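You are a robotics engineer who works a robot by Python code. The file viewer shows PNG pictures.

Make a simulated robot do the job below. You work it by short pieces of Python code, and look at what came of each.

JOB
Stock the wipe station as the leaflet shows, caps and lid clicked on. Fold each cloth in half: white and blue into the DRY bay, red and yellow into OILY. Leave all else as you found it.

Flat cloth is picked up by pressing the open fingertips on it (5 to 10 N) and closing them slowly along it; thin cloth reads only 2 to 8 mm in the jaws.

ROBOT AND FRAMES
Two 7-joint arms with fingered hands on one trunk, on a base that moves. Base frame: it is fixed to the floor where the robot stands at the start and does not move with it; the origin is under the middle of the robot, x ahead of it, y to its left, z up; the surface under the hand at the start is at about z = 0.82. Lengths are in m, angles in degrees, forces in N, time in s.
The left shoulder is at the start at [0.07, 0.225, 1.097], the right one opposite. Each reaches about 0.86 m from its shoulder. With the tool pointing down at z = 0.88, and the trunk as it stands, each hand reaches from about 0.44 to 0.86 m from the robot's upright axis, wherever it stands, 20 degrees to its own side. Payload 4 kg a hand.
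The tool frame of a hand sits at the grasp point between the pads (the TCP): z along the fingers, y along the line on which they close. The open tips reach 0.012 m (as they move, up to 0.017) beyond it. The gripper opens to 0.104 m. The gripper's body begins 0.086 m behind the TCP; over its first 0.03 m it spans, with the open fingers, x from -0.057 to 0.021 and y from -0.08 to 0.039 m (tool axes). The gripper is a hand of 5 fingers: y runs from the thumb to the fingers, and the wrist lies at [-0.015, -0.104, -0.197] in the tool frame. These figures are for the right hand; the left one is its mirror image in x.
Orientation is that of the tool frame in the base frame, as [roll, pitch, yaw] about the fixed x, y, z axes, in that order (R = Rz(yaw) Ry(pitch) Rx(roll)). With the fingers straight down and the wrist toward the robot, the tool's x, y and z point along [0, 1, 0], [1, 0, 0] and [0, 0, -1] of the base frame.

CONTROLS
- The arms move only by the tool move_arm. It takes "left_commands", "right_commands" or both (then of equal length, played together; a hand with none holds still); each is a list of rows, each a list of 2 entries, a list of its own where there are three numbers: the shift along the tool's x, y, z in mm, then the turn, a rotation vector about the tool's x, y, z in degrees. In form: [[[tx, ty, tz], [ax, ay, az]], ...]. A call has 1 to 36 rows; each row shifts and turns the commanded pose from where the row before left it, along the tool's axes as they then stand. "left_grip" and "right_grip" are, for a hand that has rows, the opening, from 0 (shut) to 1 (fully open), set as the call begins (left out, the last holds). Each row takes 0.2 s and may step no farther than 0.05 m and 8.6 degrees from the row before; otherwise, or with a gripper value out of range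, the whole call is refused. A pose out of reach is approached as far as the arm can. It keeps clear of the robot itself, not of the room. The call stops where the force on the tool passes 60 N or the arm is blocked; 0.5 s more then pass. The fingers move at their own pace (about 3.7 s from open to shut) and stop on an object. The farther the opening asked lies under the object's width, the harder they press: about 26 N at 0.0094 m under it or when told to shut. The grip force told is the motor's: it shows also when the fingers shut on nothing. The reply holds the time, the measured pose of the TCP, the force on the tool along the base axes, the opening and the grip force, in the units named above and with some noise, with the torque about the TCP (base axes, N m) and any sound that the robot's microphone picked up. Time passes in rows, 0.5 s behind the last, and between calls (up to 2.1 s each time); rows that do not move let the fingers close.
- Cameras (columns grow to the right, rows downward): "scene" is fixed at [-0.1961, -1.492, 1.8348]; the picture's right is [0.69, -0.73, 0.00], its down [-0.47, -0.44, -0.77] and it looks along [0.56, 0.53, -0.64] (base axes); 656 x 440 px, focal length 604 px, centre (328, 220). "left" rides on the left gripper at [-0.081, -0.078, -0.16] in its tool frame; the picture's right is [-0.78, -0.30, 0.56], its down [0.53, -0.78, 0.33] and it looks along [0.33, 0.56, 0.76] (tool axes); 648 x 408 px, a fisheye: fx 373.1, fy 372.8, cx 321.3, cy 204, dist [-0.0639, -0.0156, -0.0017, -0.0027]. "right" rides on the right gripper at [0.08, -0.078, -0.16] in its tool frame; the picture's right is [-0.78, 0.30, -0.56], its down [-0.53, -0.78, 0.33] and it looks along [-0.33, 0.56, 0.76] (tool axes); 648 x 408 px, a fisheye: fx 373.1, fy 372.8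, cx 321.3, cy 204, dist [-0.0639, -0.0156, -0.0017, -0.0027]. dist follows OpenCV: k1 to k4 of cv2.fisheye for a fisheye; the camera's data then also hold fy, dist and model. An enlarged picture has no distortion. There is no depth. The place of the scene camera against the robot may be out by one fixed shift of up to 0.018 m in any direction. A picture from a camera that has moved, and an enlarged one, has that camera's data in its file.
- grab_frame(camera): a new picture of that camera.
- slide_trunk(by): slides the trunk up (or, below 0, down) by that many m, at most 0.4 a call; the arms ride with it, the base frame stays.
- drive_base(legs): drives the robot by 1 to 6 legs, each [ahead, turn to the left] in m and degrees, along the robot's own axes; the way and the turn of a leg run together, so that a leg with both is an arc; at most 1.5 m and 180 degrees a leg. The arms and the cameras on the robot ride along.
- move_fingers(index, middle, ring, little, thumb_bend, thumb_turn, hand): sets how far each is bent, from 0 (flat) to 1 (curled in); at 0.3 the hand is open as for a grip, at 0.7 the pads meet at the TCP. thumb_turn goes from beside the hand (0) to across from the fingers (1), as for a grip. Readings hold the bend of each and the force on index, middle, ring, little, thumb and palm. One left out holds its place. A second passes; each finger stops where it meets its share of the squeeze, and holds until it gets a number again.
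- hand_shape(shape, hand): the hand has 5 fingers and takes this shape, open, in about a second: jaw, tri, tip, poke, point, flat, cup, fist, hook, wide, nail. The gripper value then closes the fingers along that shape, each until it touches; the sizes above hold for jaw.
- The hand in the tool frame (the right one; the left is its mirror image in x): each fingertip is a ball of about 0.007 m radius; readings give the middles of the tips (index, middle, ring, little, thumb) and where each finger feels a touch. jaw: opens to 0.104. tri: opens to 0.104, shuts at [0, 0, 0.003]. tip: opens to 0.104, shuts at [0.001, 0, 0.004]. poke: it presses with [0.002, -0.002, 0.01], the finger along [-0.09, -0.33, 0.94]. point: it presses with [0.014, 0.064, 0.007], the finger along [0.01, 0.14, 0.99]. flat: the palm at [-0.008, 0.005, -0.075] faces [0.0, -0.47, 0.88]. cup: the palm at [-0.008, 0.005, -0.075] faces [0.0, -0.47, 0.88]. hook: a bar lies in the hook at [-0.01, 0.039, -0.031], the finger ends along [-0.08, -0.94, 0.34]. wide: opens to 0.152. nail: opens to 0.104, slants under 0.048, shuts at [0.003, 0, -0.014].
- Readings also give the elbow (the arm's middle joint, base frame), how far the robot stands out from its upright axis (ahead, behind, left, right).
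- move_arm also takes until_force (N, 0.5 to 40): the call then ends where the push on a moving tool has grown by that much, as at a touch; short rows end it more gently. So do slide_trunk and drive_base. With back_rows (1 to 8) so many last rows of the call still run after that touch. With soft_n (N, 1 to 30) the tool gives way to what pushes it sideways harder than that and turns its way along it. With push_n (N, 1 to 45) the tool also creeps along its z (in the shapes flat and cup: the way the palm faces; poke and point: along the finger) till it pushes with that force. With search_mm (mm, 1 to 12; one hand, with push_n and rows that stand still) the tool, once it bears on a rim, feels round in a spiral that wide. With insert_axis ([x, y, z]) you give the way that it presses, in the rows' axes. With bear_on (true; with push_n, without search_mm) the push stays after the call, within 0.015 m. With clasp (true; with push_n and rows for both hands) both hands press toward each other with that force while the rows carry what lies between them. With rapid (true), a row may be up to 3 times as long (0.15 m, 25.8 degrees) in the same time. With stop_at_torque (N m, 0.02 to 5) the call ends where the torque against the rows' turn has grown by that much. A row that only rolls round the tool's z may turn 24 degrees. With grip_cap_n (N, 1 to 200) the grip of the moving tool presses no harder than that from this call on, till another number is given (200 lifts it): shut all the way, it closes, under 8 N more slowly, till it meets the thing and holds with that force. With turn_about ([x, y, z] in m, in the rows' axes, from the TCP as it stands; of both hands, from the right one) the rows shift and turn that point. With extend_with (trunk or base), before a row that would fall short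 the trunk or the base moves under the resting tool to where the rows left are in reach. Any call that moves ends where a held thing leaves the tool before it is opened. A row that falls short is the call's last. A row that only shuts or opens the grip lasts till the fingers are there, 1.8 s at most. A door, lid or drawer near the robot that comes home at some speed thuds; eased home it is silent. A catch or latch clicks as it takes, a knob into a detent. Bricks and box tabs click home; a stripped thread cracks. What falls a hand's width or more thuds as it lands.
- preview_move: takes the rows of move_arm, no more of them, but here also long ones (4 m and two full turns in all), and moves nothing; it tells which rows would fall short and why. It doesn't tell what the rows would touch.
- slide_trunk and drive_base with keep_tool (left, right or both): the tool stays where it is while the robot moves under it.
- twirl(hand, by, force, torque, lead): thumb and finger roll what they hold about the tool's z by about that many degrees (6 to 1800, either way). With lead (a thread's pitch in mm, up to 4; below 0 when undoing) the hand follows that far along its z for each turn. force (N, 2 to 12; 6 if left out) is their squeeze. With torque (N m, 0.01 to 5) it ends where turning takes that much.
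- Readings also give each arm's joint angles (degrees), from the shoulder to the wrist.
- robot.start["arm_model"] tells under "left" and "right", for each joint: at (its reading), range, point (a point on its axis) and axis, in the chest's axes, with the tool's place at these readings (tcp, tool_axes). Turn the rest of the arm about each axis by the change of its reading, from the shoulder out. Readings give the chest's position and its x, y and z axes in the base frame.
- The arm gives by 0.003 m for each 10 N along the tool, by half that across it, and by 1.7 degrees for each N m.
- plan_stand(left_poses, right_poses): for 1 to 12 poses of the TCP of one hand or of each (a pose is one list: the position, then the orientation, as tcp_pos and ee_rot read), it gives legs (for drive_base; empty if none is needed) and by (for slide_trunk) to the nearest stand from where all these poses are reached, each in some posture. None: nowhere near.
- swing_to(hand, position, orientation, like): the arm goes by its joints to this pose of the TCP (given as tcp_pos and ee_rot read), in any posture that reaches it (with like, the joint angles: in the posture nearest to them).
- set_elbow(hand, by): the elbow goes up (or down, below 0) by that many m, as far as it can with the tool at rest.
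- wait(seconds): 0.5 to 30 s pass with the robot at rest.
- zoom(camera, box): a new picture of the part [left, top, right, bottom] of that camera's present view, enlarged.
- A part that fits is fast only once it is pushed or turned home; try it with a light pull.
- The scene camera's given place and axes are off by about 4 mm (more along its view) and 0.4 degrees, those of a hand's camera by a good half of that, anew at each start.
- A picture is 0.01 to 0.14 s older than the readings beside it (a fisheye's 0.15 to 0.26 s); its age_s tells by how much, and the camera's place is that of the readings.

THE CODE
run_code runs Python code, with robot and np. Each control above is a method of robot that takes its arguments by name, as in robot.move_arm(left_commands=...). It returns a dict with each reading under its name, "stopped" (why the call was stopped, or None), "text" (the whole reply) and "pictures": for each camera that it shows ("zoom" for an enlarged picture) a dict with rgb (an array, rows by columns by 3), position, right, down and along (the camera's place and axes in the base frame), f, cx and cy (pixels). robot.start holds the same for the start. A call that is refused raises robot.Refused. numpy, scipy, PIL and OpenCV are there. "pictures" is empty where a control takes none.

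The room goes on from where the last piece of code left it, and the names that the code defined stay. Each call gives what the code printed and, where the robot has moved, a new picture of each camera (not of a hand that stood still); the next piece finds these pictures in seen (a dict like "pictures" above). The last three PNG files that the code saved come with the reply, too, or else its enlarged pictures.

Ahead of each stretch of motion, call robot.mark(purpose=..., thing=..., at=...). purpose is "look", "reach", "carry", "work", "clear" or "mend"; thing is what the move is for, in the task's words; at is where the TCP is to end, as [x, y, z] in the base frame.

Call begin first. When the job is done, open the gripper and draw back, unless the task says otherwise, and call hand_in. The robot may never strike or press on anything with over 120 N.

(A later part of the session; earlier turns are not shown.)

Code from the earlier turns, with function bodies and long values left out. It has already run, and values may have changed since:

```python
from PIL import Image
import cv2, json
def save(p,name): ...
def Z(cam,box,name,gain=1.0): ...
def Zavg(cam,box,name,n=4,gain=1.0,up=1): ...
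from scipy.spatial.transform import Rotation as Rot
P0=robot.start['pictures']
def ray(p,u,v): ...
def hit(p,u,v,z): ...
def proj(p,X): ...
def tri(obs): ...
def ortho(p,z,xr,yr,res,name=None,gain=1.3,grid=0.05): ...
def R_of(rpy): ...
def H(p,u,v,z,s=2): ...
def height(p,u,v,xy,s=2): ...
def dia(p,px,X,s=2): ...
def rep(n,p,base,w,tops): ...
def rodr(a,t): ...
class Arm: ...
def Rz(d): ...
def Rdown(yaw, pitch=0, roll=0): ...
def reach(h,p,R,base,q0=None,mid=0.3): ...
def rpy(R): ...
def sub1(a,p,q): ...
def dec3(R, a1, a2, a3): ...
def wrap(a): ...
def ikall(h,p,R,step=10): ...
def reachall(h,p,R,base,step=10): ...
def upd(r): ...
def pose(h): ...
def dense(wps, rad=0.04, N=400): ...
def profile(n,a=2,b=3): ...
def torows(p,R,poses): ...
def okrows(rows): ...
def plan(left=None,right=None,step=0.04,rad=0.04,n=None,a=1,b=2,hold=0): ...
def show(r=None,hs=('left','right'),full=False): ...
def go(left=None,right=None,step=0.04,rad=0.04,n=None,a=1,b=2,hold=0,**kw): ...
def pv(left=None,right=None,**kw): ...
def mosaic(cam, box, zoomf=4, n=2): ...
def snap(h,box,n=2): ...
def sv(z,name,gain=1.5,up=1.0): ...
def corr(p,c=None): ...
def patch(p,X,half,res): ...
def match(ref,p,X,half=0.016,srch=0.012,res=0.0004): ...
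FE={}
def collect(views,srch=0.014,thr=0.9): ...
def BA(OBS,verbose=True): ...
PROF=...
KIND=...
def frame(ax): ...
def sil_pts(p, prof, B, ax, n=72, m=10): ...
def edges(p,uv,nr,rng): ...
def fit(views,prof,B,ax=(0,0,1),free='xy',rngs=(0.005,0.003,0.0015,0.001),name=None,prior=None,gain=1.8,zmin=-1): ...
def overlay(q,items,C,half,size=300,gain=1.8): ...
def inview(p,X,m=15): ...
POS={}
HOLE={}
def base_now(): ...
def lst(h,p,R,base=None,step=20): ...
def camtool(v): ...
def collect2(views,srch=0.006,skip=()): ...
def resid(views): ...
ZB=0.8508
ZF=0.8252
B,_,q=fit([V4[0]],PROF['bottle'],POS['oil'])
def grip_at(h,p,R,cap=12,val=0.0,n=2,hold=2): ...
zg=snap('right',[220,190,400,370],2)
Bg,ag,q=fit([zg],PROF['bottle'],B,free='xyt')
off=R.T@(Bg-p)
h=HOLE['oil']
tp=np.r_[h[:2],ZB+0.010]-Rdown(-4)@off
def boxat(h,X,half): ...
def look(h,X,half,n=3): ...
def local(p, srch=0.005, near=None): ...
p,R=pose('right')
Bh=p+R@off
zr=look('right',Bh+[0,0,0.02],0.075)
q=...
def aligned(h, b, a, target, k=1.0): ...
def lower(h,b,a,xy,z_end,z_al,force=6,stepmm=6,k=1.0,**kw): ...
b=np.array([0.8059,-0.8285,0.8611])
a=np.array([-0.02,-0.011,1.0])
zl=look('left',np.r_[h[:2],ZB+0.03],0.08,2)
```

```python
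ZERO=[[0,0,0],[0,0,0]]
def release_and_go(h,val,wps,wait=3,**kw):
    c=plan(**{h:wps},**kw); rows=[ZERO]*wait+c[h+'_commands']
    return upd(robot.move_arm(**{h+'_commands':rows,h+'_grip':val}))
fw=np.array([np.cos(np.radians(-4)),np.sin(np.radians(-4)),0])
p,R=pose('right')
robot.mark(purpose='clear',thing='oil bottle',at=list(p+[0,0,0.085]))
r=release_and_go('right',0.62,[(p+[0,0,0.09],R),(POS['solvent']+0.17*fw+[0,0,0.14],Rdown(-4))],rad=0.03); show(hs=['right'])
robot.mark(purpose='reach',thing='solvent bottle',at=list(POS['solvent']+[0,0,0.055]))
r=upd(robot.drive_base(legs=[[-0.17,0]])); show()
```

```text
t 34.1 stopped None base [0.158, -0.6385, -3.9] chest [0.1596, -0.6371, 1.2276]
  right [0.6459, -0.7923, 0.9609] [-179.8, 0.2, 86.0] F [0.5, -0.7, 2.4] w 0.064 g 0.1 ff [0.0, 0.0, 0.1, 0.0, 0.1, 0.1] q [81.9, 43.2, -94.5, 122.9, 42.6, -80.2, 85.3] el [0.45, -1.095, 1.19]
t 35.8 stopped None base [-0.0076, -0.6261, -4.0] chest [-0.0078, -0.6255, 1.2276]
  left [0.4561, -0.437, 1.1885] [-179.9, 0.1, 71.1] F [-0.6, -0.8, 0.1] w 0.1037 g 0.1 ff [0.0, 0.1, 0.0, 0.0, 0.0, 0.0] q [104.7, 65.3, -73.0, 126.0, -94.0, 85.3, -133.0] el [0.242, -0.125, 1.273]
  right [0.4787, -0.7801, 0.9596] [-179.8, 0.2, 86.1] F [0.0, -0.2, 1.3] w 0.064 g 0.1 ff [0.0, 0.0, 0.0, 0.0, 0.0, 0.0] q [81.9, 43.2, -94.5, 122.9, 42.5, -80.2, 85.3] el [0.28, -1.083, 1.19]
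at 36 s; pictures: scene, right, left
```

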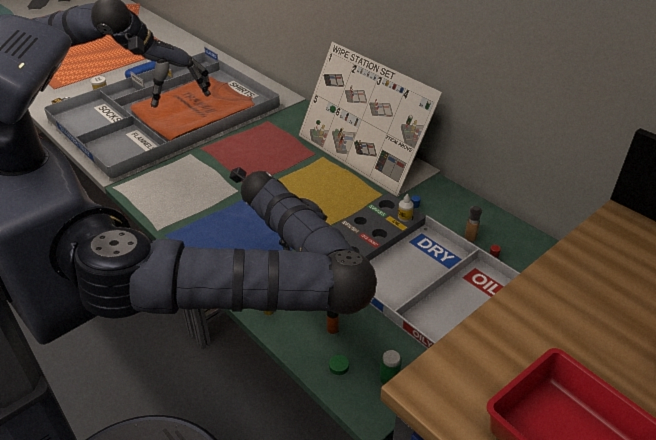

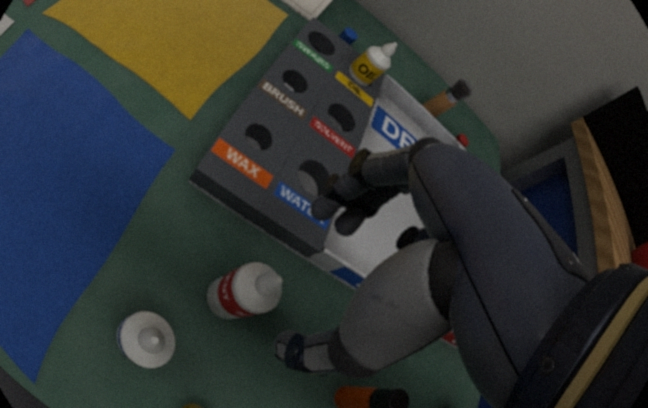

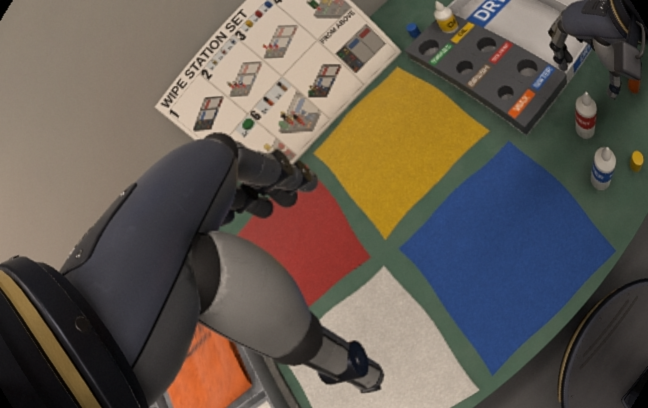

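```python
def remeasure(n,cams=('right',),half=0.07,name='z1.png',prof=None,B=None,**kw):
    B=POS[n] if B is None else B; pr=prof or PROF[KIND[n]]; C=B+[0,0,pr[-1][1]/2]
    vs=[look(c,C,half,2) for c in cams]; out=[];ims=[]
    for c,v in zip(cams,vs):
        b,a,q=fit([v],pr,B,name='',**kw); ims+=fit.ims; print(n,c,b,((b-B)*1000).round(1),a.round(3),q); out.append(b)
    if name: Image.fromarray(np.hstack(ims)).save(name)
    return out,vs
o,_=remeasure('solvent',('right','left','scene'))
o2,_=remeasure('oil',('right','left'),B=np.r_[HOLE['oil'][:2],ZF],zmin=0.03,name='z2.png')
pv(right=[(POS['solvent']+[0,0,0.055],Rdown(-4))])
```

```text
solvent right [ 0.4819 -0.7801  0.8222] [ 4.4 -0.1  0. ] [0. 0. 1.] [(185, 220)]
solvent left [ 0.4796 -0.7802  0.8222] [ 2.1 -0.2  0. ] [0. 0. 1.] [(164, 237)]
solvent scene [ 0.4807 -0.7784  0.8222] [3.2 1.5 0. ] [0. 0. 1.] [(29, 34)]
oil right [ 0.8054 -0.8252  0.8252] [0.3 2.9 0. ] [0. 0. 1.] [(120, 177)]
oil left [ 0.8061 -0.8264  0.8252] [0.9 1.6 0. ] [0. 0. 1.] [(121, 179)]
3 rows: every row is in reach
right fingertips at the last pose, as now bent (base frame): [[0.515, -0.774, 0.875], [0.513, -0.792, 0.875], [0.466, -0.804, 0.935], [0.464, -0.816, 0.941], [0.435, -0.777, 0.876]]
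at 36 s; pictures: scene, z1.png, z2.png
```

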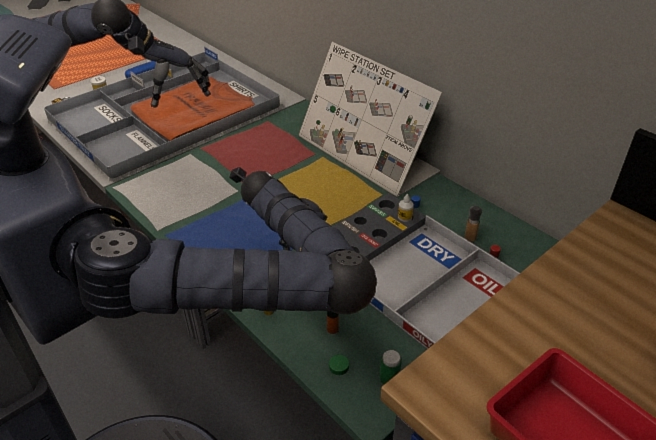

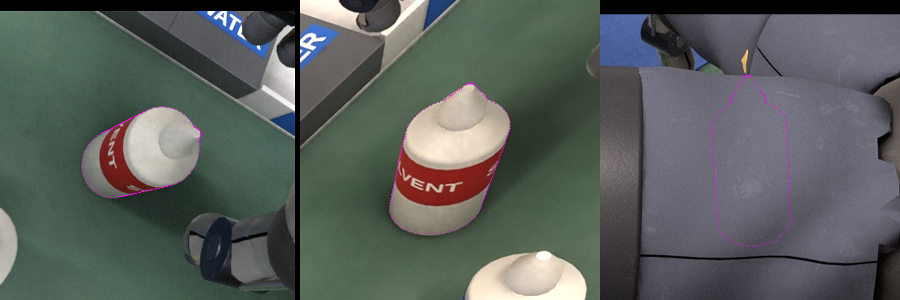

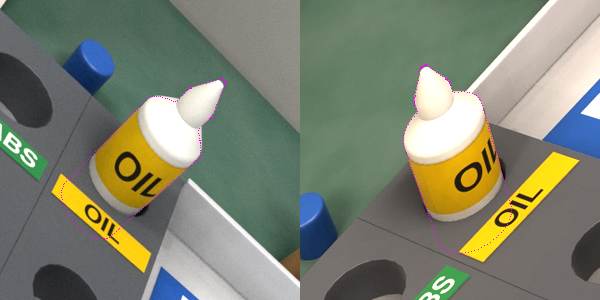

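```python
def settle_fit(h,n,B=None,half=0.06,zmin=-1,name='z1.png'):
    B=POS[n] if B is None else B; pr=PROF[KIND[n]]; v=look(h,B+[0,0,pr[-1][1]/2],half,2)
    b,a,q=fit([v],pr,B,name=name,zmin=zmin); print(n,'seen at',b,((b-B)*1000).round(1),q); return b,q[0][0]/max(1,q[0][1])
def inhand(h,n,B,ax=(0,0,1),cams=None,name='z2.png',half=0.06,free='xyt',rngs=(0.005,0.003,0.0015,0.001)):
    pr=PROF[KIND[n]]; C=np.array(B)+np.array(ax)*pr[-1][1]/2; res=[];ims=[]
    for c in cams or (h,):
        v=look(c,C,half if c==h else 0.08,2); b,a,q=fit([v],pr,B,ax,free=free,name='',rngs=rngs); ims+=fit.ims; res.append((b,a,v)); print(n,c,b,a.round(3),q)
    if name: Image.fromarray(np.hstack(ims)).save(name)
    return res
P=POS['solvent']
r=go(right=[(P+[0.001,0,0.055],Rdown(-4))],step=0.03,hold=1); show(hs=['right'])
B,q=settle_fit('right','solvent')
assert q>0.5 and np.linalg.norm(B-P)<0.006
r=grip_at('right',B+[0.0015,0,0.055],Rdown(-4),cap=14,hold=5); show(hs=['right'],full=True)
(Bg,ag,_),=inhand('right','solvent',B)
p,R=pose('right'); off=R.T@(Bg-p); axt=R.T@ag; print(off,axt)
```

```text
t 37.2 stopped None base [-0.0076, -0.6261, -4.0] chest [-0.011, -0.6253, 1.227]
  right [0.4762, -0.7799, 0.8783] [180.0, 0.2, 86.1] F [0.7, -1.3, 2.7] w 0.064 g 0.0 ff [0.0, 0.0, 0.1, 0.0, 0.0, 0.0] q [73.1, 41.4, -99.7, 117.4, 30.8, -74.0, 88.8] el [0.277, -1.074, 1.148]
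solvent seen at [ 0.4783 -0.7805  0.8222] [ 0.7 -0.5  0. ] [(140, 244)]
t 39.1 stopped None base [-0.0076, -0.6261, -4.0] chest [-0.011, -0.6253, 1.2271]
  right [0.4798, -0.7809, 0.8772] [179.7, -0.2, 86.1] F [0.3, -1.0, 1.8] w 0.0281 g 10.2 ff [4.8, 3.9, 0.0, 0.1, 8.8, 0.1] q [72.9, 41.6, -99.6, 116.8, 30.4, -73.2, 88.7] el [0.276, -1.075, 1.148]
   tips [[0.0091, 0.0198, 0.0046], [-0.0087, 0.0187, 0.0042], [-0.0254, -0.0077, -0.0563], [-0.0372, -0.0084, -0.0625], [0.0004, -0.0243, 0.0035]] bend [0.6, 0.61, 0.96, 0.97, 0.57, 1.0] T [0.16, 0.24, -0.09]
solvent right [ 0.4767 -0.7797  0.8223] [ 0.034 -0.047  0.998] [(160, 235)]
[ 0.0008 -0.0035  0.0549] [-0.0415  0.0428 -0.9982]
at 39 s; pictures: scene, right, left, z1.png, z2.png
```

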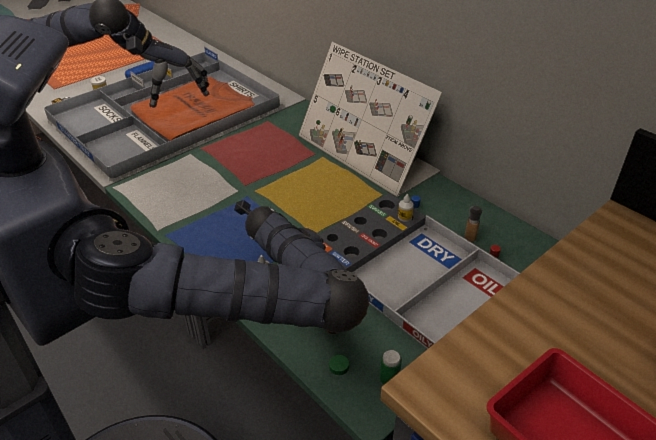

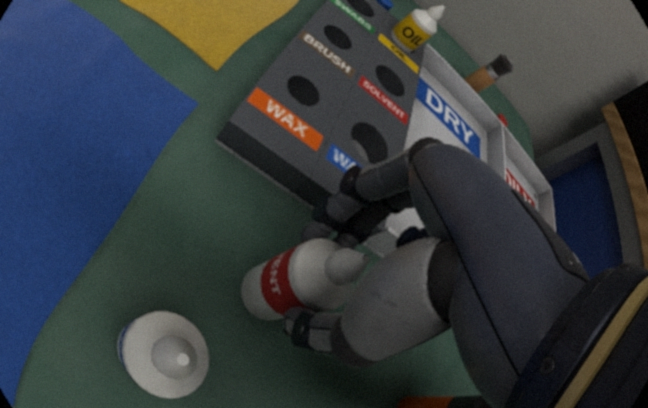

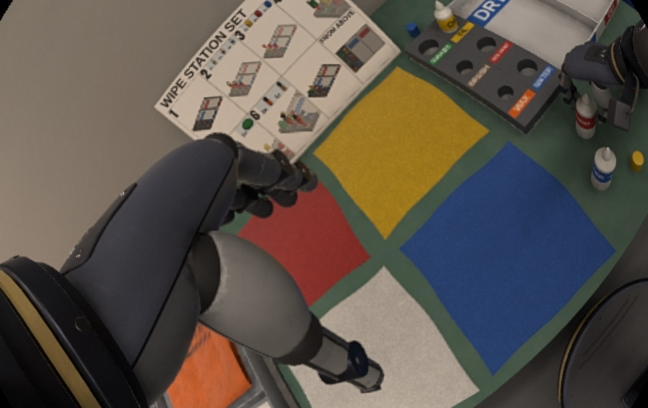

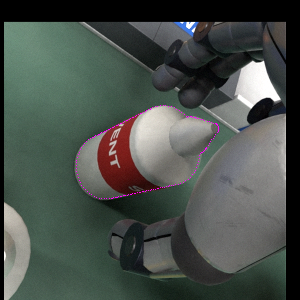

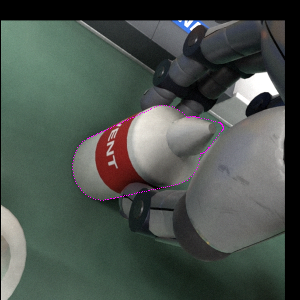

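```python
THUMB=np.array([(283,312),(300,300),(335,305),(350,286),(363,264),(393,246),(430,234),(650,234),(650,410),(360,372),(286,350)],np.float32)
RAW={h:{k:P0[h][k] for k in('f','fy','cx','cy','dist')} for h in('left','right')}
_sil=sil_pts
MASK={'on':False}
def sil_pts(p,prof,B,ax,n=72,m=10):
    P,nr=_sil(p,prof,B,ax,n,m)
    if MASK['on'] and p.get('hand')=='right' and len(prof)>1:
        raw=dict(p); raw.update(RAW['right']); uv=proj(raw,B+P@frame(ax).T)
        k=np.array([cv2.pointPolygonTest(THUMB,(float(u[0]),float(u[1])),False)<0 for u in uv]); P=P[k];nr=nr[k]
    return P,nr
MASK['on']=True
(Bg,ag,_),=inhand('right','solvent',B+[0.001,0,0],name=None)
p,R=pose('right'); off=R.T@(Bg-p); axt=R.T@ag
h=HOLE['solvent']
robot.mark(purpose='carry',thing='solvent bottle',at=list(np.r_[h[:2],ZF+0.055]))
def carry(h_,off,tgt,Rt,lift,over=0.02,via=(),**kw):
    p,R=pose(h_); tp=np.array(tgt)-Rt@off
    return go(**{h_:[(np.r_[p[:2],lift],R)]+list(via)+[(np.r_[tp[:2],max(lift,tp[2]+over)],Rt),(tp,Rt)]},rad=0.03,step=0.04,hold=1,b=3,**kw)
r=carry('right',off,np.r_[h[:2],ZB+0.010],Rdown(-4),p[2]+0.06); show(hs=['right'])
def hover_check(n,h,off,axt,cams=('right','left')):
    p,R=pose('right'); res=inhand('right',n,p+R@off,R@axt,cams=cams); out=[]
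    for c,(b,a,v) in zip(cams,res):
        v2=look(c,h,0.085,2); d=local(v2); ds=[x for _,x in d]; m=np.median(ds,0) if ds else np.zeros(2)
        print('   ',c,'marks',len(ds),(m*1000).round(1),'foot-hole',((b[:2]-m-h[:2])*1000).round(1),'lean',np.degrees(a[:2]).round(1)); out.append((b-np.r_[m,0],a))
    return out
out=hover_check('solvent',h,off,axt)
```

```text
solvent right [ 0.477  -0.78    0.8222] [ 0.013 -0.007  1.   ] [(138, 155)]
t 41.5 stopped None base [-0.0076, -0.6261, -4.0] chest [-0.0108, -0.6253, 1.2286]
  right [0.7127, -0.8213, 0.9161] [-180.0, -0.1, 85.7] F [0.4, -2.1, 1.2] w 0.0265 g 14.0 ff [7.8, 6.3, 0.0, 0.0, 13.8, 0.1] q [79.4, 22.3, -92.0, 59.3, 56.7, -52.6, 49.9] el [0.343, -0.982, 1.17]
solvent right [ 0.7101 -0.8209  0.8611] [0.036 0.    0.999] [(142, 171)]
solvent left [ 0.7098 -0.821   0.8611] [ 0.035 -0.001  0.999] [(187, 252)]
    right marks 3 [-0.3 -0.1] foot-hole [ 0.8 -0.9] lean [2.1 0. ]
    left marks 5 [-0.3 -0.1] foot-hole [ 0.6 -0.9] lean [ 2.  -0.1]
at 42 s; pictures: scene, right, z2.png
```

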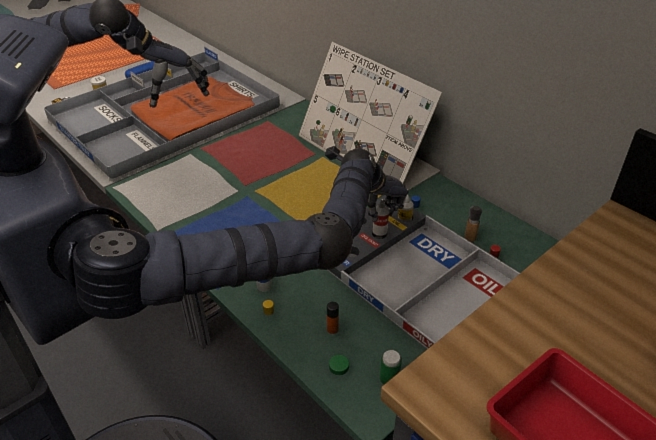

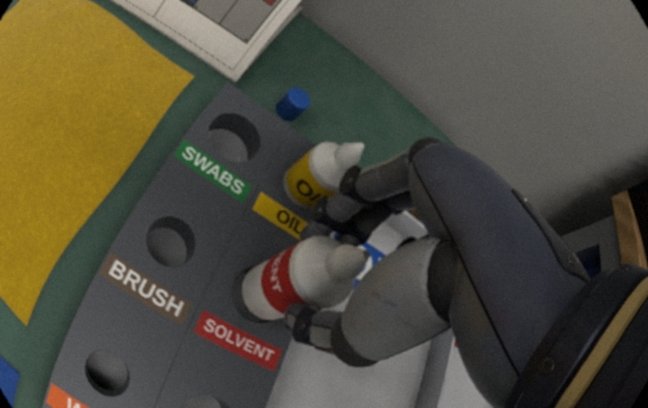

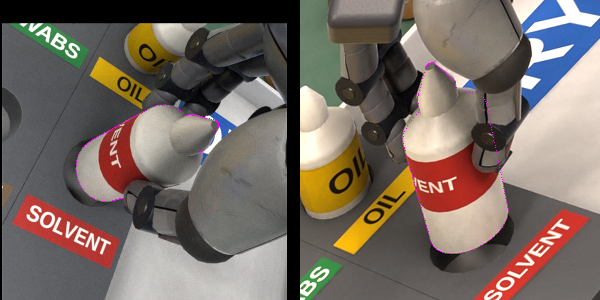

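```python
b=np.mean([o[0] for o in out],0); a=np.mean([o[1] for o in out],0)
r=lower('right',b,a,h[:2],ZF-0.0005,ZB+0.007); show(hs=['right'])
print(pose('right')[0][2]-ZF-0.055)
```

```text
aim [ 0.71   -0.8204  0.8797]
t 43.5 stopped None base [-0.0076, -0.6261, -4.0] chest [-0.0116, -0.6252, 1.2286]
  right [0.7101, -0.82, 0.8812] [177.9, -0.4, 85.7] F [0.2, -1.3, 2.9] w 0.0265 g 13.7 ff [7.9, 6.8, 0.1, 0.1, 14.1, 0.0] q [75.6, 22.1, -92.5, 59.1, 51.1, -48.3, 54.0] el [0.338, -0.981, 1.15]
0.0009999999999999384
at 43 s; pictures: scene, right
```

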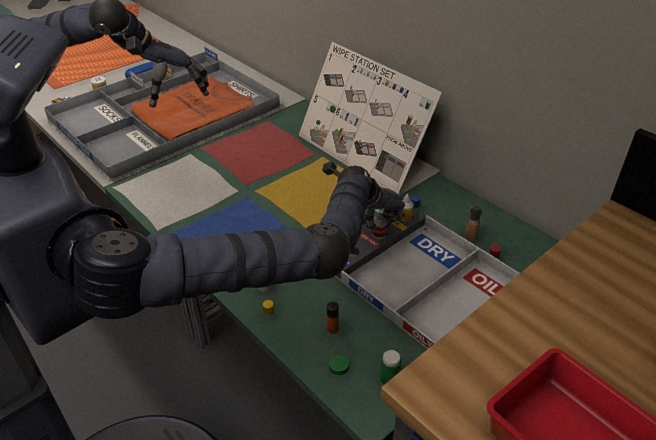

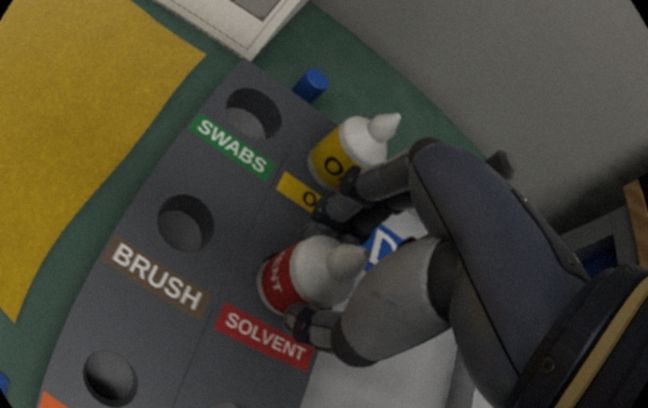

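```python
p,R=pose('right'); P=POS['water']; Rw=Rdown(-10)
wps=[(p+[0,0,0.085],R),(P+[0,0,0.14],Rw),(P+[0,0,0.055],Rw)]
rr=pv(right=wps,rad=0.03,b=3,hold=1)
assert 'every row' in rr['text']
robot.mark(purpose='clear',thing='solvent bottle',at=list(p+[0,0,0.085]))
robot.mark(purpose='reach',thing='water bottle',at=list(P+[0,0,0.055]))
r=release_and_go('right',0.58,wps,rad=0.03,b=3,hold=1); show(hs=['right'])
B,q=settle_fit('right','water')
assert q>0.5 and np.linalg.norm(B-P)<0.006
r=grip_at('right',B+[0.0005,0,0.055],Rw,cap=14,hold=5); show(hs=['right'],full=True)
(Bg,ag,_),=inhand('right','water',B)
p,R=pose('right'); off=R.T@(Bg-p); axt=R.T@ag; print(off,axt)
```

```text
16 rows: every row is in reach
right fingertips at the last pose, as now bent (base frame): [[0.433, -0.717, 0.872], [0.428, -0.734, 0.872], [0.403, -0.746, 0.941], [0.401, -0.757, 0.946], [0.388, -0.718, 0.873]]
t 48.5 stopped None base [-0.0076, -0.6261, -4.0] chest [-0.0109, -0.6253, 1.2274]
  right [0.4118, -0.7225, 0.8759] [-179.7, 0.2, 80.3] F [0.0, -0.6, 1.1] w 0.0608 g 0.0 ff [0.0, 0.1, 0.0, 0.0, 0.1, 0.1] q [72.5, 30.5, -104.1, 124.5, 28.7, -90.6, 106.8] el [0.312, -1.024, 1.134]
water seen at [ 0.4113 -0.7217  0.8222] [-1.1 -0.1  0. ] [(133, 158)]
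t 50.4 stopped None base [-0.0076, -0.6261, -4.0] chest [-0.0109, -0.6253, 1.2274]
  right [0.4119, -0.7208, 0.8772] [-180.0, -0.2, 79.8] F [0.1, -0.6, 0.4] w 0.0289 g 10.7 ff [5.2, 3.9, 0.1, 0.1, 9.2, 0.0] q [72.3, 30.3, -103.9, 124.6, 28.5, -91.1, 107.4] el [0.312, -1.023, 1.133]
   tips [[0.009, 0.0195, 0.0044], [-0.0068, 0.0198, 0.0035], [-0.0249, -0.0071, -0.0589], [-0.0361, -0.0086, -0.0645], [0.0003, -0.025, 0.0034]] bend [0.61, 0.6, 0.97, 0.98, 0.57, 1.0] T [-0.06, 0.18, -0.07]
water right [ 0.4113 -0.7236  0.8222] [-0.018 -0.001  1.   ] [(113, 131)]
[-0.0031 -0.0001  0.055 ] [-0.0005 -0.018  -0.9998]
at 50 s; pictures: scene, right, z1.png, z2.png
```

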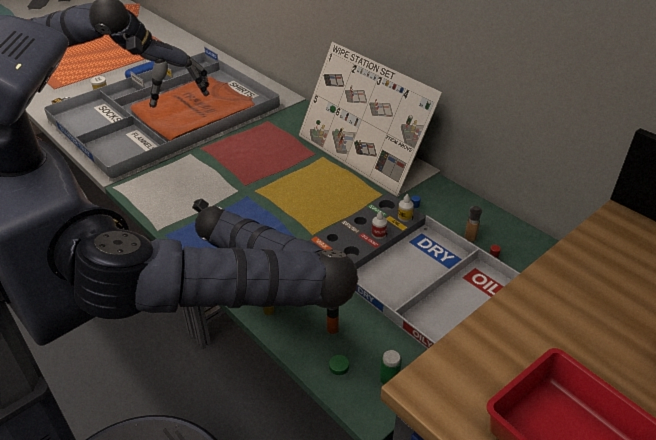

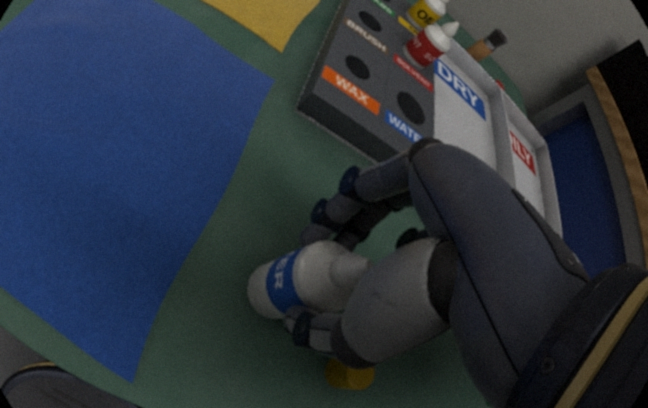

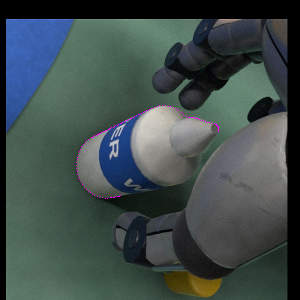

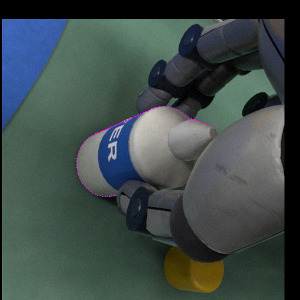

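```python
h=HOLE['water']
robot.mark(purpose='carry',thing='water bottle',at=list(np.r_[h[:2],ZF+0.055]))
r=carry('right',off,np.r_[h[:2],ZB+0.010],Rdown(-4),p[2]+0.06); show(hs=['right'])
out=hover_check('water',h,off,axt)
```

```text
t 53.0 stopped None base [-0.0076, -0.6261, -4.0] chest [-0.0109, -0.6253, 1.2276]
  right [0.6144, -0.8093, 0.9169] [179.9, 0.1, 85.7] F [-1.2, -0.6, -0.2] w 0.0265 g 13.8 ff [6.9, 6.0, 0.0, 0.0, 12.4, 0.1] q [80.9, 34.8, -96.8, 90.2, 46.9, -61.0, 69.9] el [0.309, -1.045, 1.181]
water right [ 0.6142 -0.8125  0.8619] [-0.009  0.005  1.   ] [(104, 132)]
water left [ 0.613  -0.8131  0.8619] [-0.011  0.001  1.   ] [(164, 238)]
    right marks 4 [0.8 0.1] foot-hole [-0.7 -0.8] lean [-0.5  0.3]
    left marks 4 [-0.3 -0.2] foot-hole [-0.7 -1.1] lean [-0.6  0.1]
at 53 s; pictures: scene, right, z2.png
```

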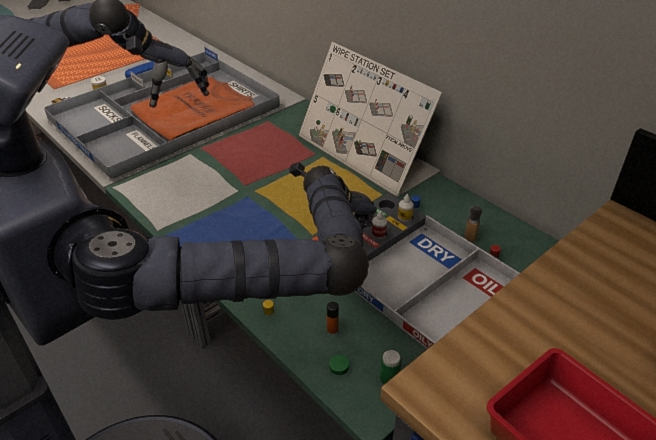

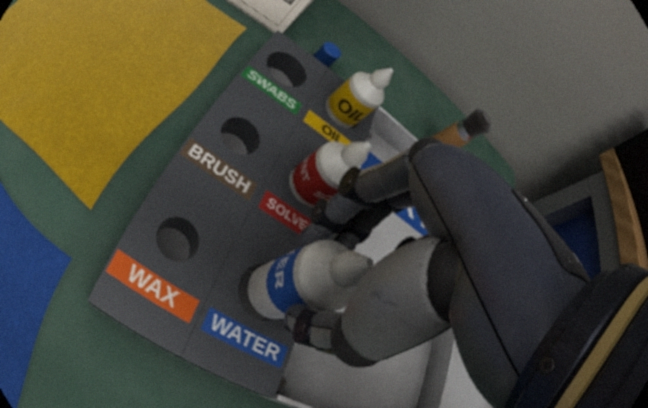

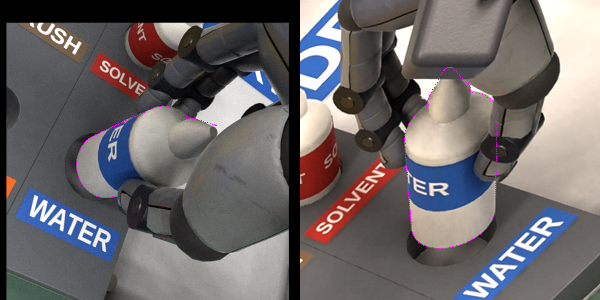

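```python
b=np.mean([o[0] for o in out],0); a=np.mean([o[1] for o in out],0)
r=lower('right',b,a,h[:2],ZF-0.0005,ZB+0.007); show(hs=['right'])
dz=pose('right')[0][2]-ZF-0.055; print(dz); assert abs(dz)<0.003
p,R=pose('right'); P=POS['ycap']; Rw=Rdown(-15)
wps=[(p+[0,0,0.085],R),(P+[0.02,0,0.11],Rw),(P+[0,0,0.05],Rw),(P+[0,0,0.018],Rw)]
rr=pv(right=wps,rad=0.03,b=3,hold=1)
assert 'every row' in rr['text']
robot.mark(purpose='reach',thing='yellow cap',at=list(P+[0,0,0.018]))
r=release_and_go('right',0.52,wps,rad=0.03,b=3,hold=2); show(hs=['right'])
B,q=settle_fit('right','ycap',half=0.04)
```

```text
aim [ 0.6156 -0.8085  0.8797]
t 54.9 stopped None base [-0.0076, -0.6261, -4.0] chest [-0.0109, -0.6252, 1.2276]
  right [0.6156, -0.8087, 0.8807] [-179.6, 0.1, 86.0] F [0.6, -1.3, 2.9] w 0.0265 g 13.7 ff [6.9, 5.9, 0.0, 0.0, 12.5, 0.0] q [77.1, 33.4, -97.3, 86.8, 44.2, -58.0, 70.2] el [0.31, -1.038, 1.161]
0.0004999999999999935
14 rows: every row is in reach
right fingertips at the last pose, as now bent (base frame): [[0.387, -0.781, 0.836], [0.384, -0.799, 0.836], [0.356, -0.808, 0.905], [0.352, -0.819, 0.91], [0.343, -0.778, 0.837]]
t 59.6 stopped None base [-0.0076, -0.6261, -4.0] chest [-0.0111, -0.6253, 1.2276]
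  right [0.367, -0.7846, 0.8394] [-179.8, 0.0, 75.0] F [-0.2, -1.7, 1.3] w 0.0542 g 0.1 ff [0.0, 0.0, 0.0, 0.0, 0.1, 0.1] q [67.3, 40.7, -110.5, 131.0, 18.4, -90.4, 113.1] el [0.268, -1.072, 1.12]
ycap seen at [ 0.3678 -0.7848  0.8222] [0.  0.3 0. ] [(135, 143)]
at 60 s; pictures: scene, right, z1.png
```

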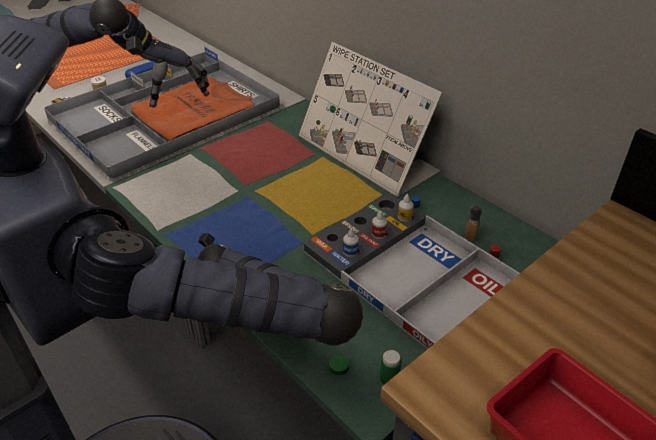

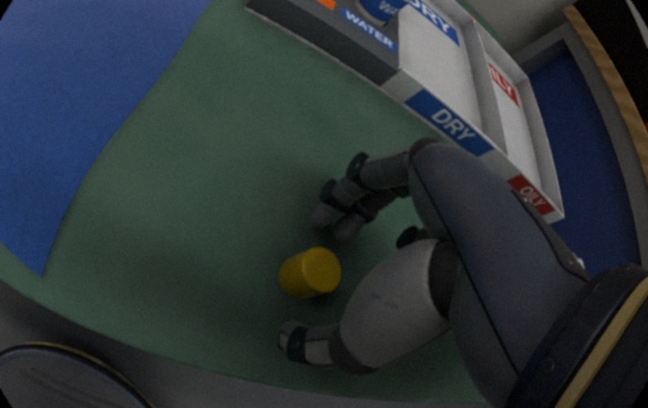

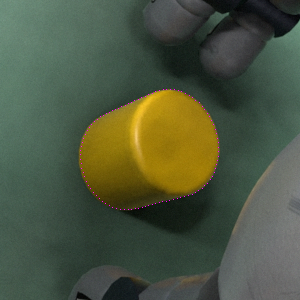

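```python
r=grip_at('right',B+[0.0003,0,0.0175],Rw,cap=18,hold=6); show(hs=['right'],full=True)
MASK['on']=True
v=look('right',B+[0,0,0.012],0.035,3); sv(v,'z1.png',2)
(Bg,ag,_),=inhand('right','ycap',B,half=0.04)
p,R=pose('right'); off=R.T@(Bg-p); axt=R.T@ag; print(off,axt)
```

```text
t 61.7 stopped None base [-0.0076, -0.6261, -4.0] chest [-0.011, -0.6253, 1.2275]
  right [0.3685, -0.7846, 0.84] [-179.8, 0.0, 75.0] F [-0.2, -1.0, 0.6] w 0.0137 g 15.1 ff [7.1, 6.9, 0.0, 0.0, 14.4, 0.0] q [67.4, 40.7, -110.3, 130.9, 18.7, -90.3, 112.9] el [0.269, -1.072, 1.121]
   tips [[0.0096, 0.0104, 0.004], [-0.0091, 0.0132, 0.005], [-0.0242, -0.0071, -0.0593], [-0.0362, -0.0087, -0.0645], [-0.0006, -0.017, 0.0036]] bend [0.67, 0.65, 0.97, 0.98, 0.63, 1.0] T [0.18, -0.06, -0.02]
ycap right [ 0.3658 -0.7861  0.8223] [ 0.064 -0.077  0.995] [(122, 129)]
[-0.0022 -0.0022  0.0177] [-0.0579  0.078  -0.9953]
at 62 s; pictures: scene, right, z1.png, z2.png
```

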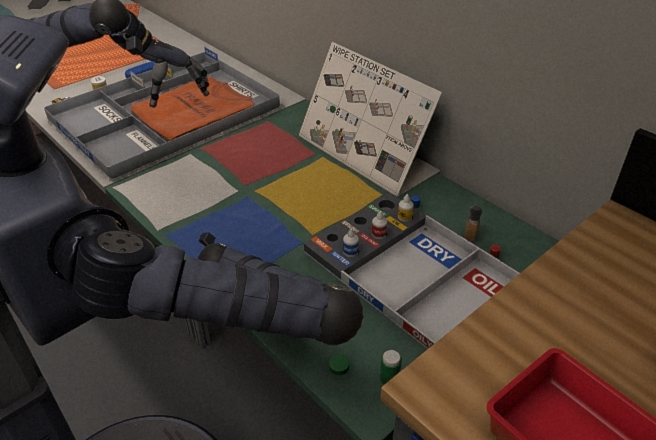

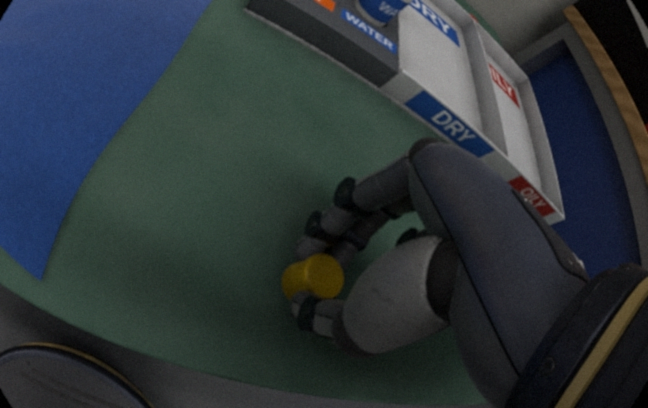

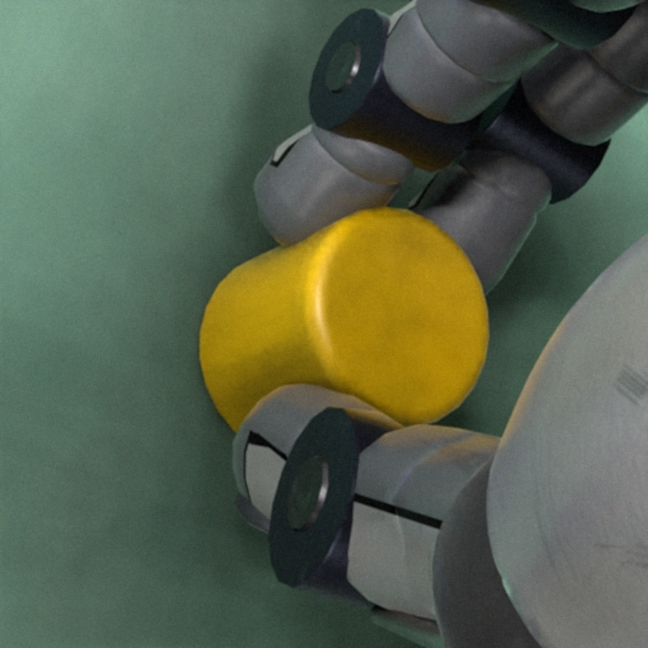

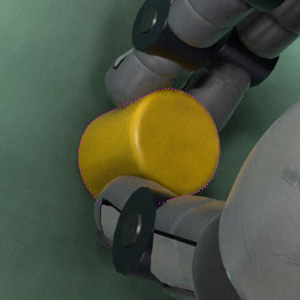

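```python
BOT={n:np.r_[HOLE[n][:2],ZF] for n in('oil','solvent','water')}
R4=Rdown(-4)
tp=BOT['oil']+[0,0,0.102]-R4@off
robot.mark(purpose='carry',thing='yellow cap',at=list(tp-[0,0,0.03]))
r=go(right=[(p+[0.01,0,0.06],R),(p+[0.10,-0.01,0.135],R4),(tp-0.17*fw+[0,0,0.03],R4)],rad=0.05); show(hs=['right'])
r=upd(robot.drive_base(legs=[[0.17,0]])); show(hs=['right'])
r=go(right=[(tp,R4)],step=0.012,hold=3); show(hs=['right'],full=True)
```

```text
t 64.4 stopped None base [-0.0076, -0.6261, -4.0] chest [-0.0109, -0.6253, 1.2274]
  right [0.6374, -0.8138, 0.9763] [179.7, 0.0, 86.1] F [-0.9, 0.4, 0.8] w 0.0113 g 17.6 ff [9.6, 9.4, 0.0, 0.0, 17.6, 0.0] q [86.8, 34.1, -94.8, 87.0, 54.8, -63.0, 63.1] el [0.315, -1.042, 1.21]
t 66.5 stopped None base [0.1594, -0.6356, -3.7] chest [0.1583, -0.6368, 1.2274]
  right [0.8071, -0.8254, 0.9769] [179.6, 0.0, 86.1] F [0.3, -0.9, 1.3] w 0.0113 g 17.9 ff [9.6, 9.3, 0.0, 0.1, 17.6, 0.0] q [86.8, 34.2, -94.8, 87.1, 54.6, -63.0, 63.2] el [0.486, -1.054, 1.21]
t 68.2 stopped None base [0.1594, -0.6356, -3.7] chest [0.1595, -0.6369, 1.2274]
  right [0.8084, -0.8255, 0.9442] [179.6, 0.0, 86.1] F [-0.1, -1.3, 0.8] w 0.0113 g 12.9 ff [6.5, 5.9, 0.0, 0.0, 12.3, 0.1] q [83.5, 33.5, -95.4, 85.7, 51.5, -60.6, 64.5] el [0.486, -1.051, 1.193]
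   tips [[0.0086, 0.0106, 0.0048], [-0.0085, 0.0124, 0.004], [-0.0253, -0.0041, -0.0658], [-0.0369, -0.0041, -0.0707], [0.0011, -0.0169, 0.0027]] bend [0.66, 0.65, 1.0, 1.0, 0.63, 1.0] T [0.3, 0.01, -0.03]
at 68 s; pictures: scene, right, left
```

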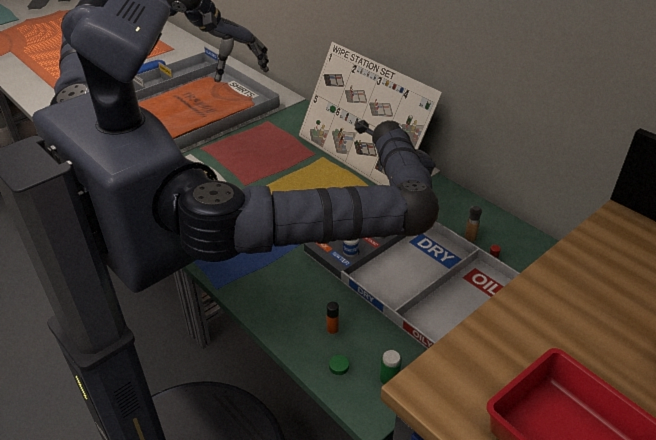

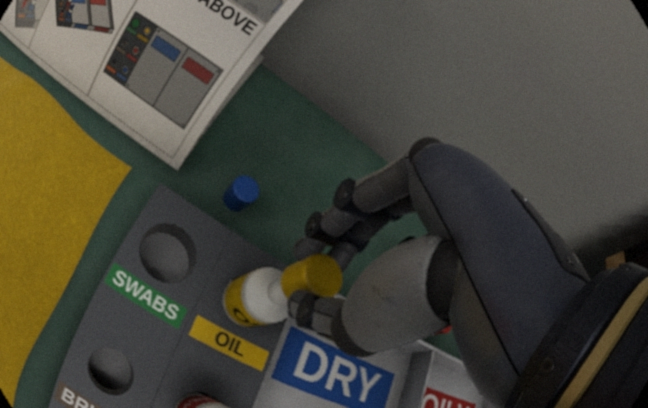

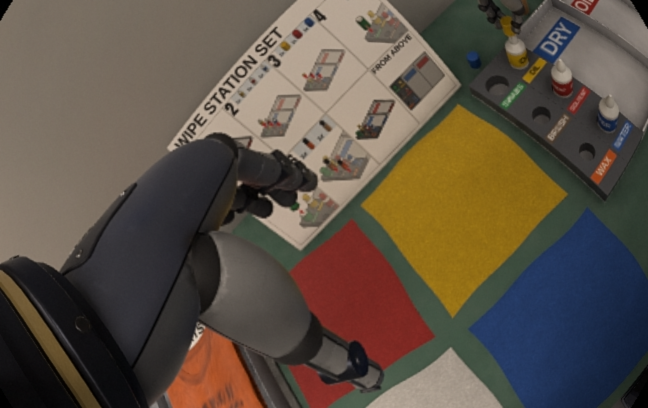

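```python
THUMB=np.array([(288,300),(300,288),(322,294),(343,296),(350,280),(363,260),(393,243),(430,232),(650,234),(650,410),(360,360),(290,335)],np.float32)
p,R=pose('right'); C=p+R@off
vr=look('right',C+[0,0,-0.01],0.05,3); vl=look('left',C+[0,0,-0.01],0.06,3)
sv(vr,'z1.png',2); sv(vl,'z2.png',2)
ims=[]
for vs in([vr],[vl],[vr,vl]):
    c,ca,q=fit(vs,PROF['cap'],C,R@axt,free='xyt',name='',rngs=(0.003,0.0015,0.001)); i1=fit.ims
    b,ba,q2=fit(vs,PROF['bottle'],BOT['oil'],free='xy',name='',zmin=0.03,rngs=(0.003,0.0015,0.001)); i2=fit.ims
    print('cap',c,np.degrees(ca[:2]).round(1),q,'bottle',b,q2,'diff',((c-b)*1000).round(1))
Image.fromarray(np.hstack(i1+i2)).save('z3.png')
```

```text
cap [ 0.8062 -0.8271  0.9264] [ 2.8 -2. ] [(108, 108)] bottle [ 0.8058 -0.8276  0.8252] [(58, 93)] diff [  0.4   0.4 101.2]
cap [ 0.8054 -0.8274  0.9264] [ 1.1 -1.2] [(81, 123)] bottle [ 0.806  -0.8293  0.8252] [(108, 152)] diff [ -0.5   1.8 101.2]
cap [ 0.8061 -0.8271  0.9264] [ 2.8 -1.9] [(105, 107), (39, 123)] bottle [ 0.806  -0.8292  0.8252] [(45, 83), (106, 151)] diff [  0.1   2.1 101.2]
at 68 s; pictures: z1.png, z2.png, z3.png
```

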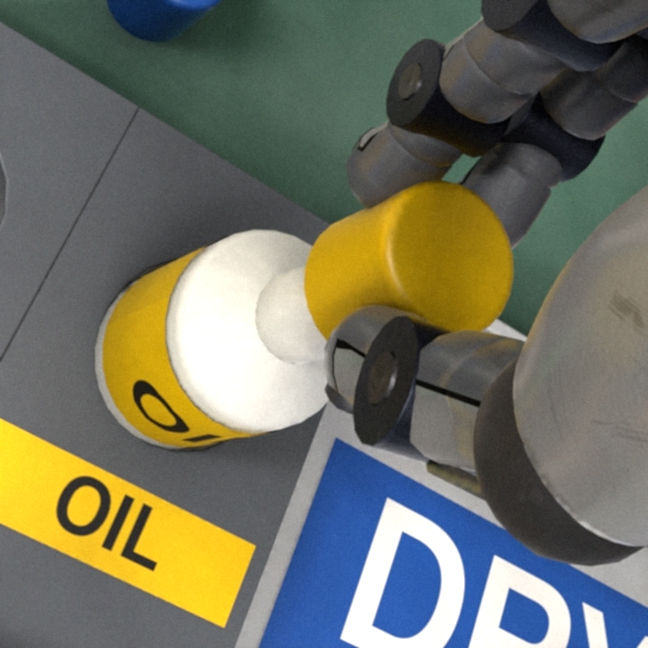

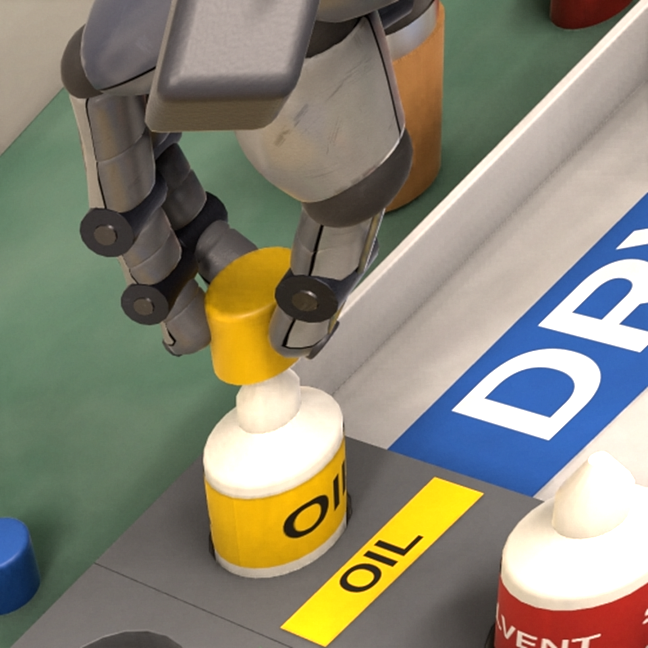

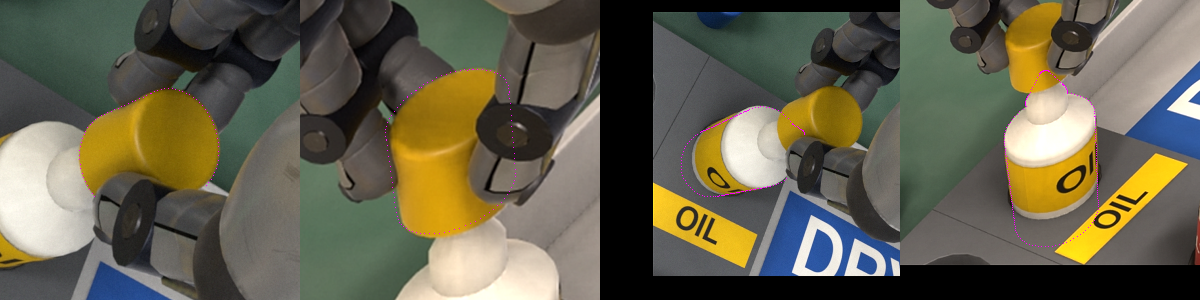

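```python
robot.mark(purpose='work',thing='yellow cap',at=list(BOT['oil']+[0,0,0.09]))
c=np.array([0.8059,-0.8272,0.9264]); ca=np.array([0.036,-0.028,1.0]); bxy=np.array([0.8059,-0.8283])
z0=pose('right')[0][2]-c[2]
r=lower('right',c,ca,bxy,ZF+0.066,ZF+0.098,force=8,stepmm=4,right_grip=0.0,grip_cap_n=26); show(hs=['right'],full=True)
print('cap rim above bottle foot',pose('right')[0][2]-z0-ZF)
vl=look('left',BOT['oil']+[0,0,0.075],0.05,2); sv(vl,'z1.png',2,0.8)
```

```text
aim [ 0.8078 -0.8261  0.909 ]
t 70.6 stopped stopped in row 10 (right hand): the force on the tool changed by as much as was asked; the commanded pose now lies on the row's line, as far along as the tool got base [0.1594, -0.6356, -3.7] chest [0.1594, -0.637, 1.2273]
  right [0.8074, -0.8259, 0.9217] [178.0, 1.4, 86.1] F [0.6, -0.8, 1.5] w 0.0109 g 26.1 ff [13.4, 11.2, 0.0, 0.0, 24.2, 0.0] q [80.9, 33.0, -96.1, 85.9, 46.0, -59.9, 67.3] el [0.486, -1.048, 1.18]
   tips [[0.008, 0.0111, 0.0038], [-0.0121, 0.013, 0.0035], [-0.0253, -0.0041, -0.0658], [-0.0369, -0.0041, -0.0707], [0.0001, -0.0157, 0.0026]] bend [0.66, 0.66, 1.0, 1.0, 0.63, 1.0] T [0.16, 0.23, -0.1]
cap rim above bottle foot 0.07869999999999988
at 71 s; pictures: scene, right, z1.png
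```

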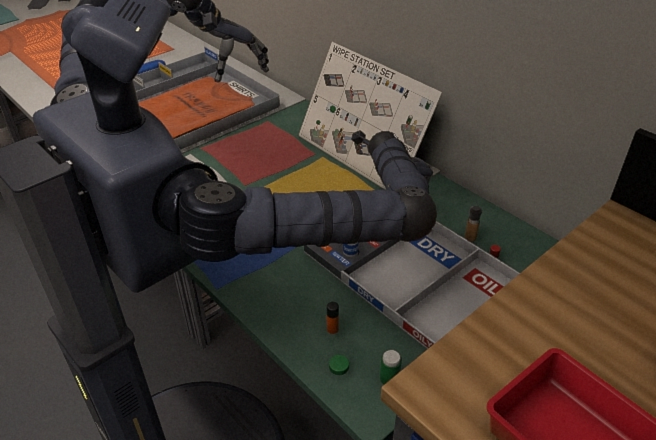

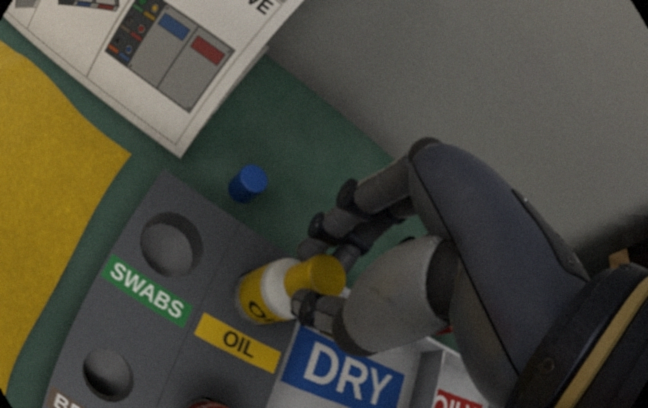

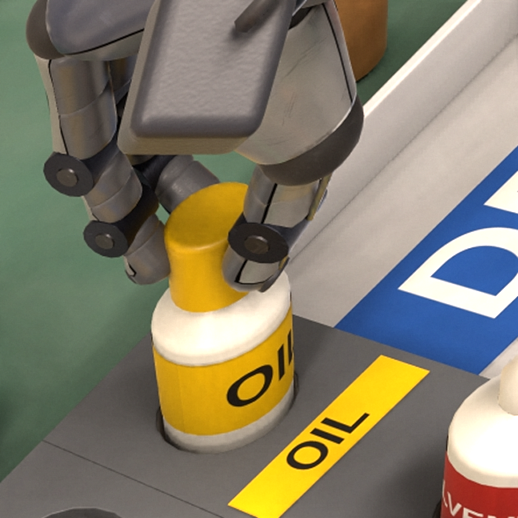

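```python
def capcheck(n,b,h='right',off_=None,name='z3.png',kind='cap',bk='bottle',zmin=0.03):
    p,R=pose(h); C=p+R@(off if off_ is None else off_)
    vr=look('right',C,0.05,3); vl=look('left',C,0.06,3); ims=[]; out=[]
    for vs in([vr],[vl]):
        c,ca,q=fit(vs,PROF[kind],C,R@axt,free='xyt',name='',rngs=(0.003,0.0015,0.001)); ims+=fit.ims
        bb,ba,q2=fit(vs,PROF[bk],b,free='xy',name='',zmin=zmin,rngs=(0.003,0.0015,0.001)); ims+=fit.ims
        print(vs[0]['hand'],'cap',c,np.degrees(ca[:2]).round(1),q,'body',bb,q2,'diff',((c-bb)*1000).round(1)); out.append((c,ca,bb))
    Image.fromarray(np.hstack(ims)).save(name); return out
out=capcheck('ycap',BOT['oil'])
r=upd(robot.move_arm(right_commands=[ZERO]*6,push_n=18)); show(hs=['right'],full=True)
print('cap rim above bottle foot',pose('right')[0][2]-z0-ZF); print(r['text'][-400:])
vl=look('left',BOT['oil']+[0,0,0.075],0.05,2); sv(vl,'z1.png',2,0.8)
```

```text
right cap [ 0.8064 -0.8299  0.9039] [ 1.7 -1.8] [(92, 105)] body [ 0.8082 -0.8312  0.8252] [(64, 78)] diff [-1.8  1.3 78.7]
left cap [ 0.8064 -0.8307  0.9039] [-0.  -0.7] [(86, 132)] body [ 0.804  -0.8278  0.8252] [(71, 135)] diff [ 2.4 -2.9 78.7]
t 72.0 stopped None base [0.1594, -0.6356, -3.7] chest [0.1571, -0.6358, 1.2275]
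  right [0.8092, -0.8246, 0.9197] [177.3, 1.3, 86.1] F [-0.4, 0.8, 17.0] w 0.0125 g 26.4 ff [18.8, 15.8, 0.1, 0.0, 28.7, 0.0] q [80.2, 32.8, -95.8, 85.2, 45.1, -59.1, 67.4] el [0.486, -1.047, 1.176]
   tips [[0.0039, 0.0092, 0.0037], [-0.0074, 0.0134, 0.0028], [-0.0253, -0.0041, -0.0658], [-0.0369, -0.0041, -0.0707], [-0.0009, -0.0173, 0.0027]] bend [0.68, 0.66, 1.0, 1.0, 0.62, 1.0] T [0.27, 0.15, -0.19]
cap rim above bottle foot 0.07669999999999988
2, 32.8, -95.8, 85.2, 45.1, -59.1, 67.4]
right_elbow: [0.486, -1.047, 1.176]
right joints allow a turn about the tool's z of: [100.0, -100.0]
trunk travel left (down, up): [-0.723, 0.217]
robot x, y, heading: [0.1594, -0.6356, -3.7]
stands out: [0.71, 0.27, 0.59, 0.46]
chest position: [0.1571, -0.6358, 1.2275]
chest axes: [[0.9977, -0.0676, 0.0021], [0.0676, 0.9977, -0.0008], [-0.002, 0.001, 1.0]]
at 72 s; pictures: scene, z3.png, z1.png
```

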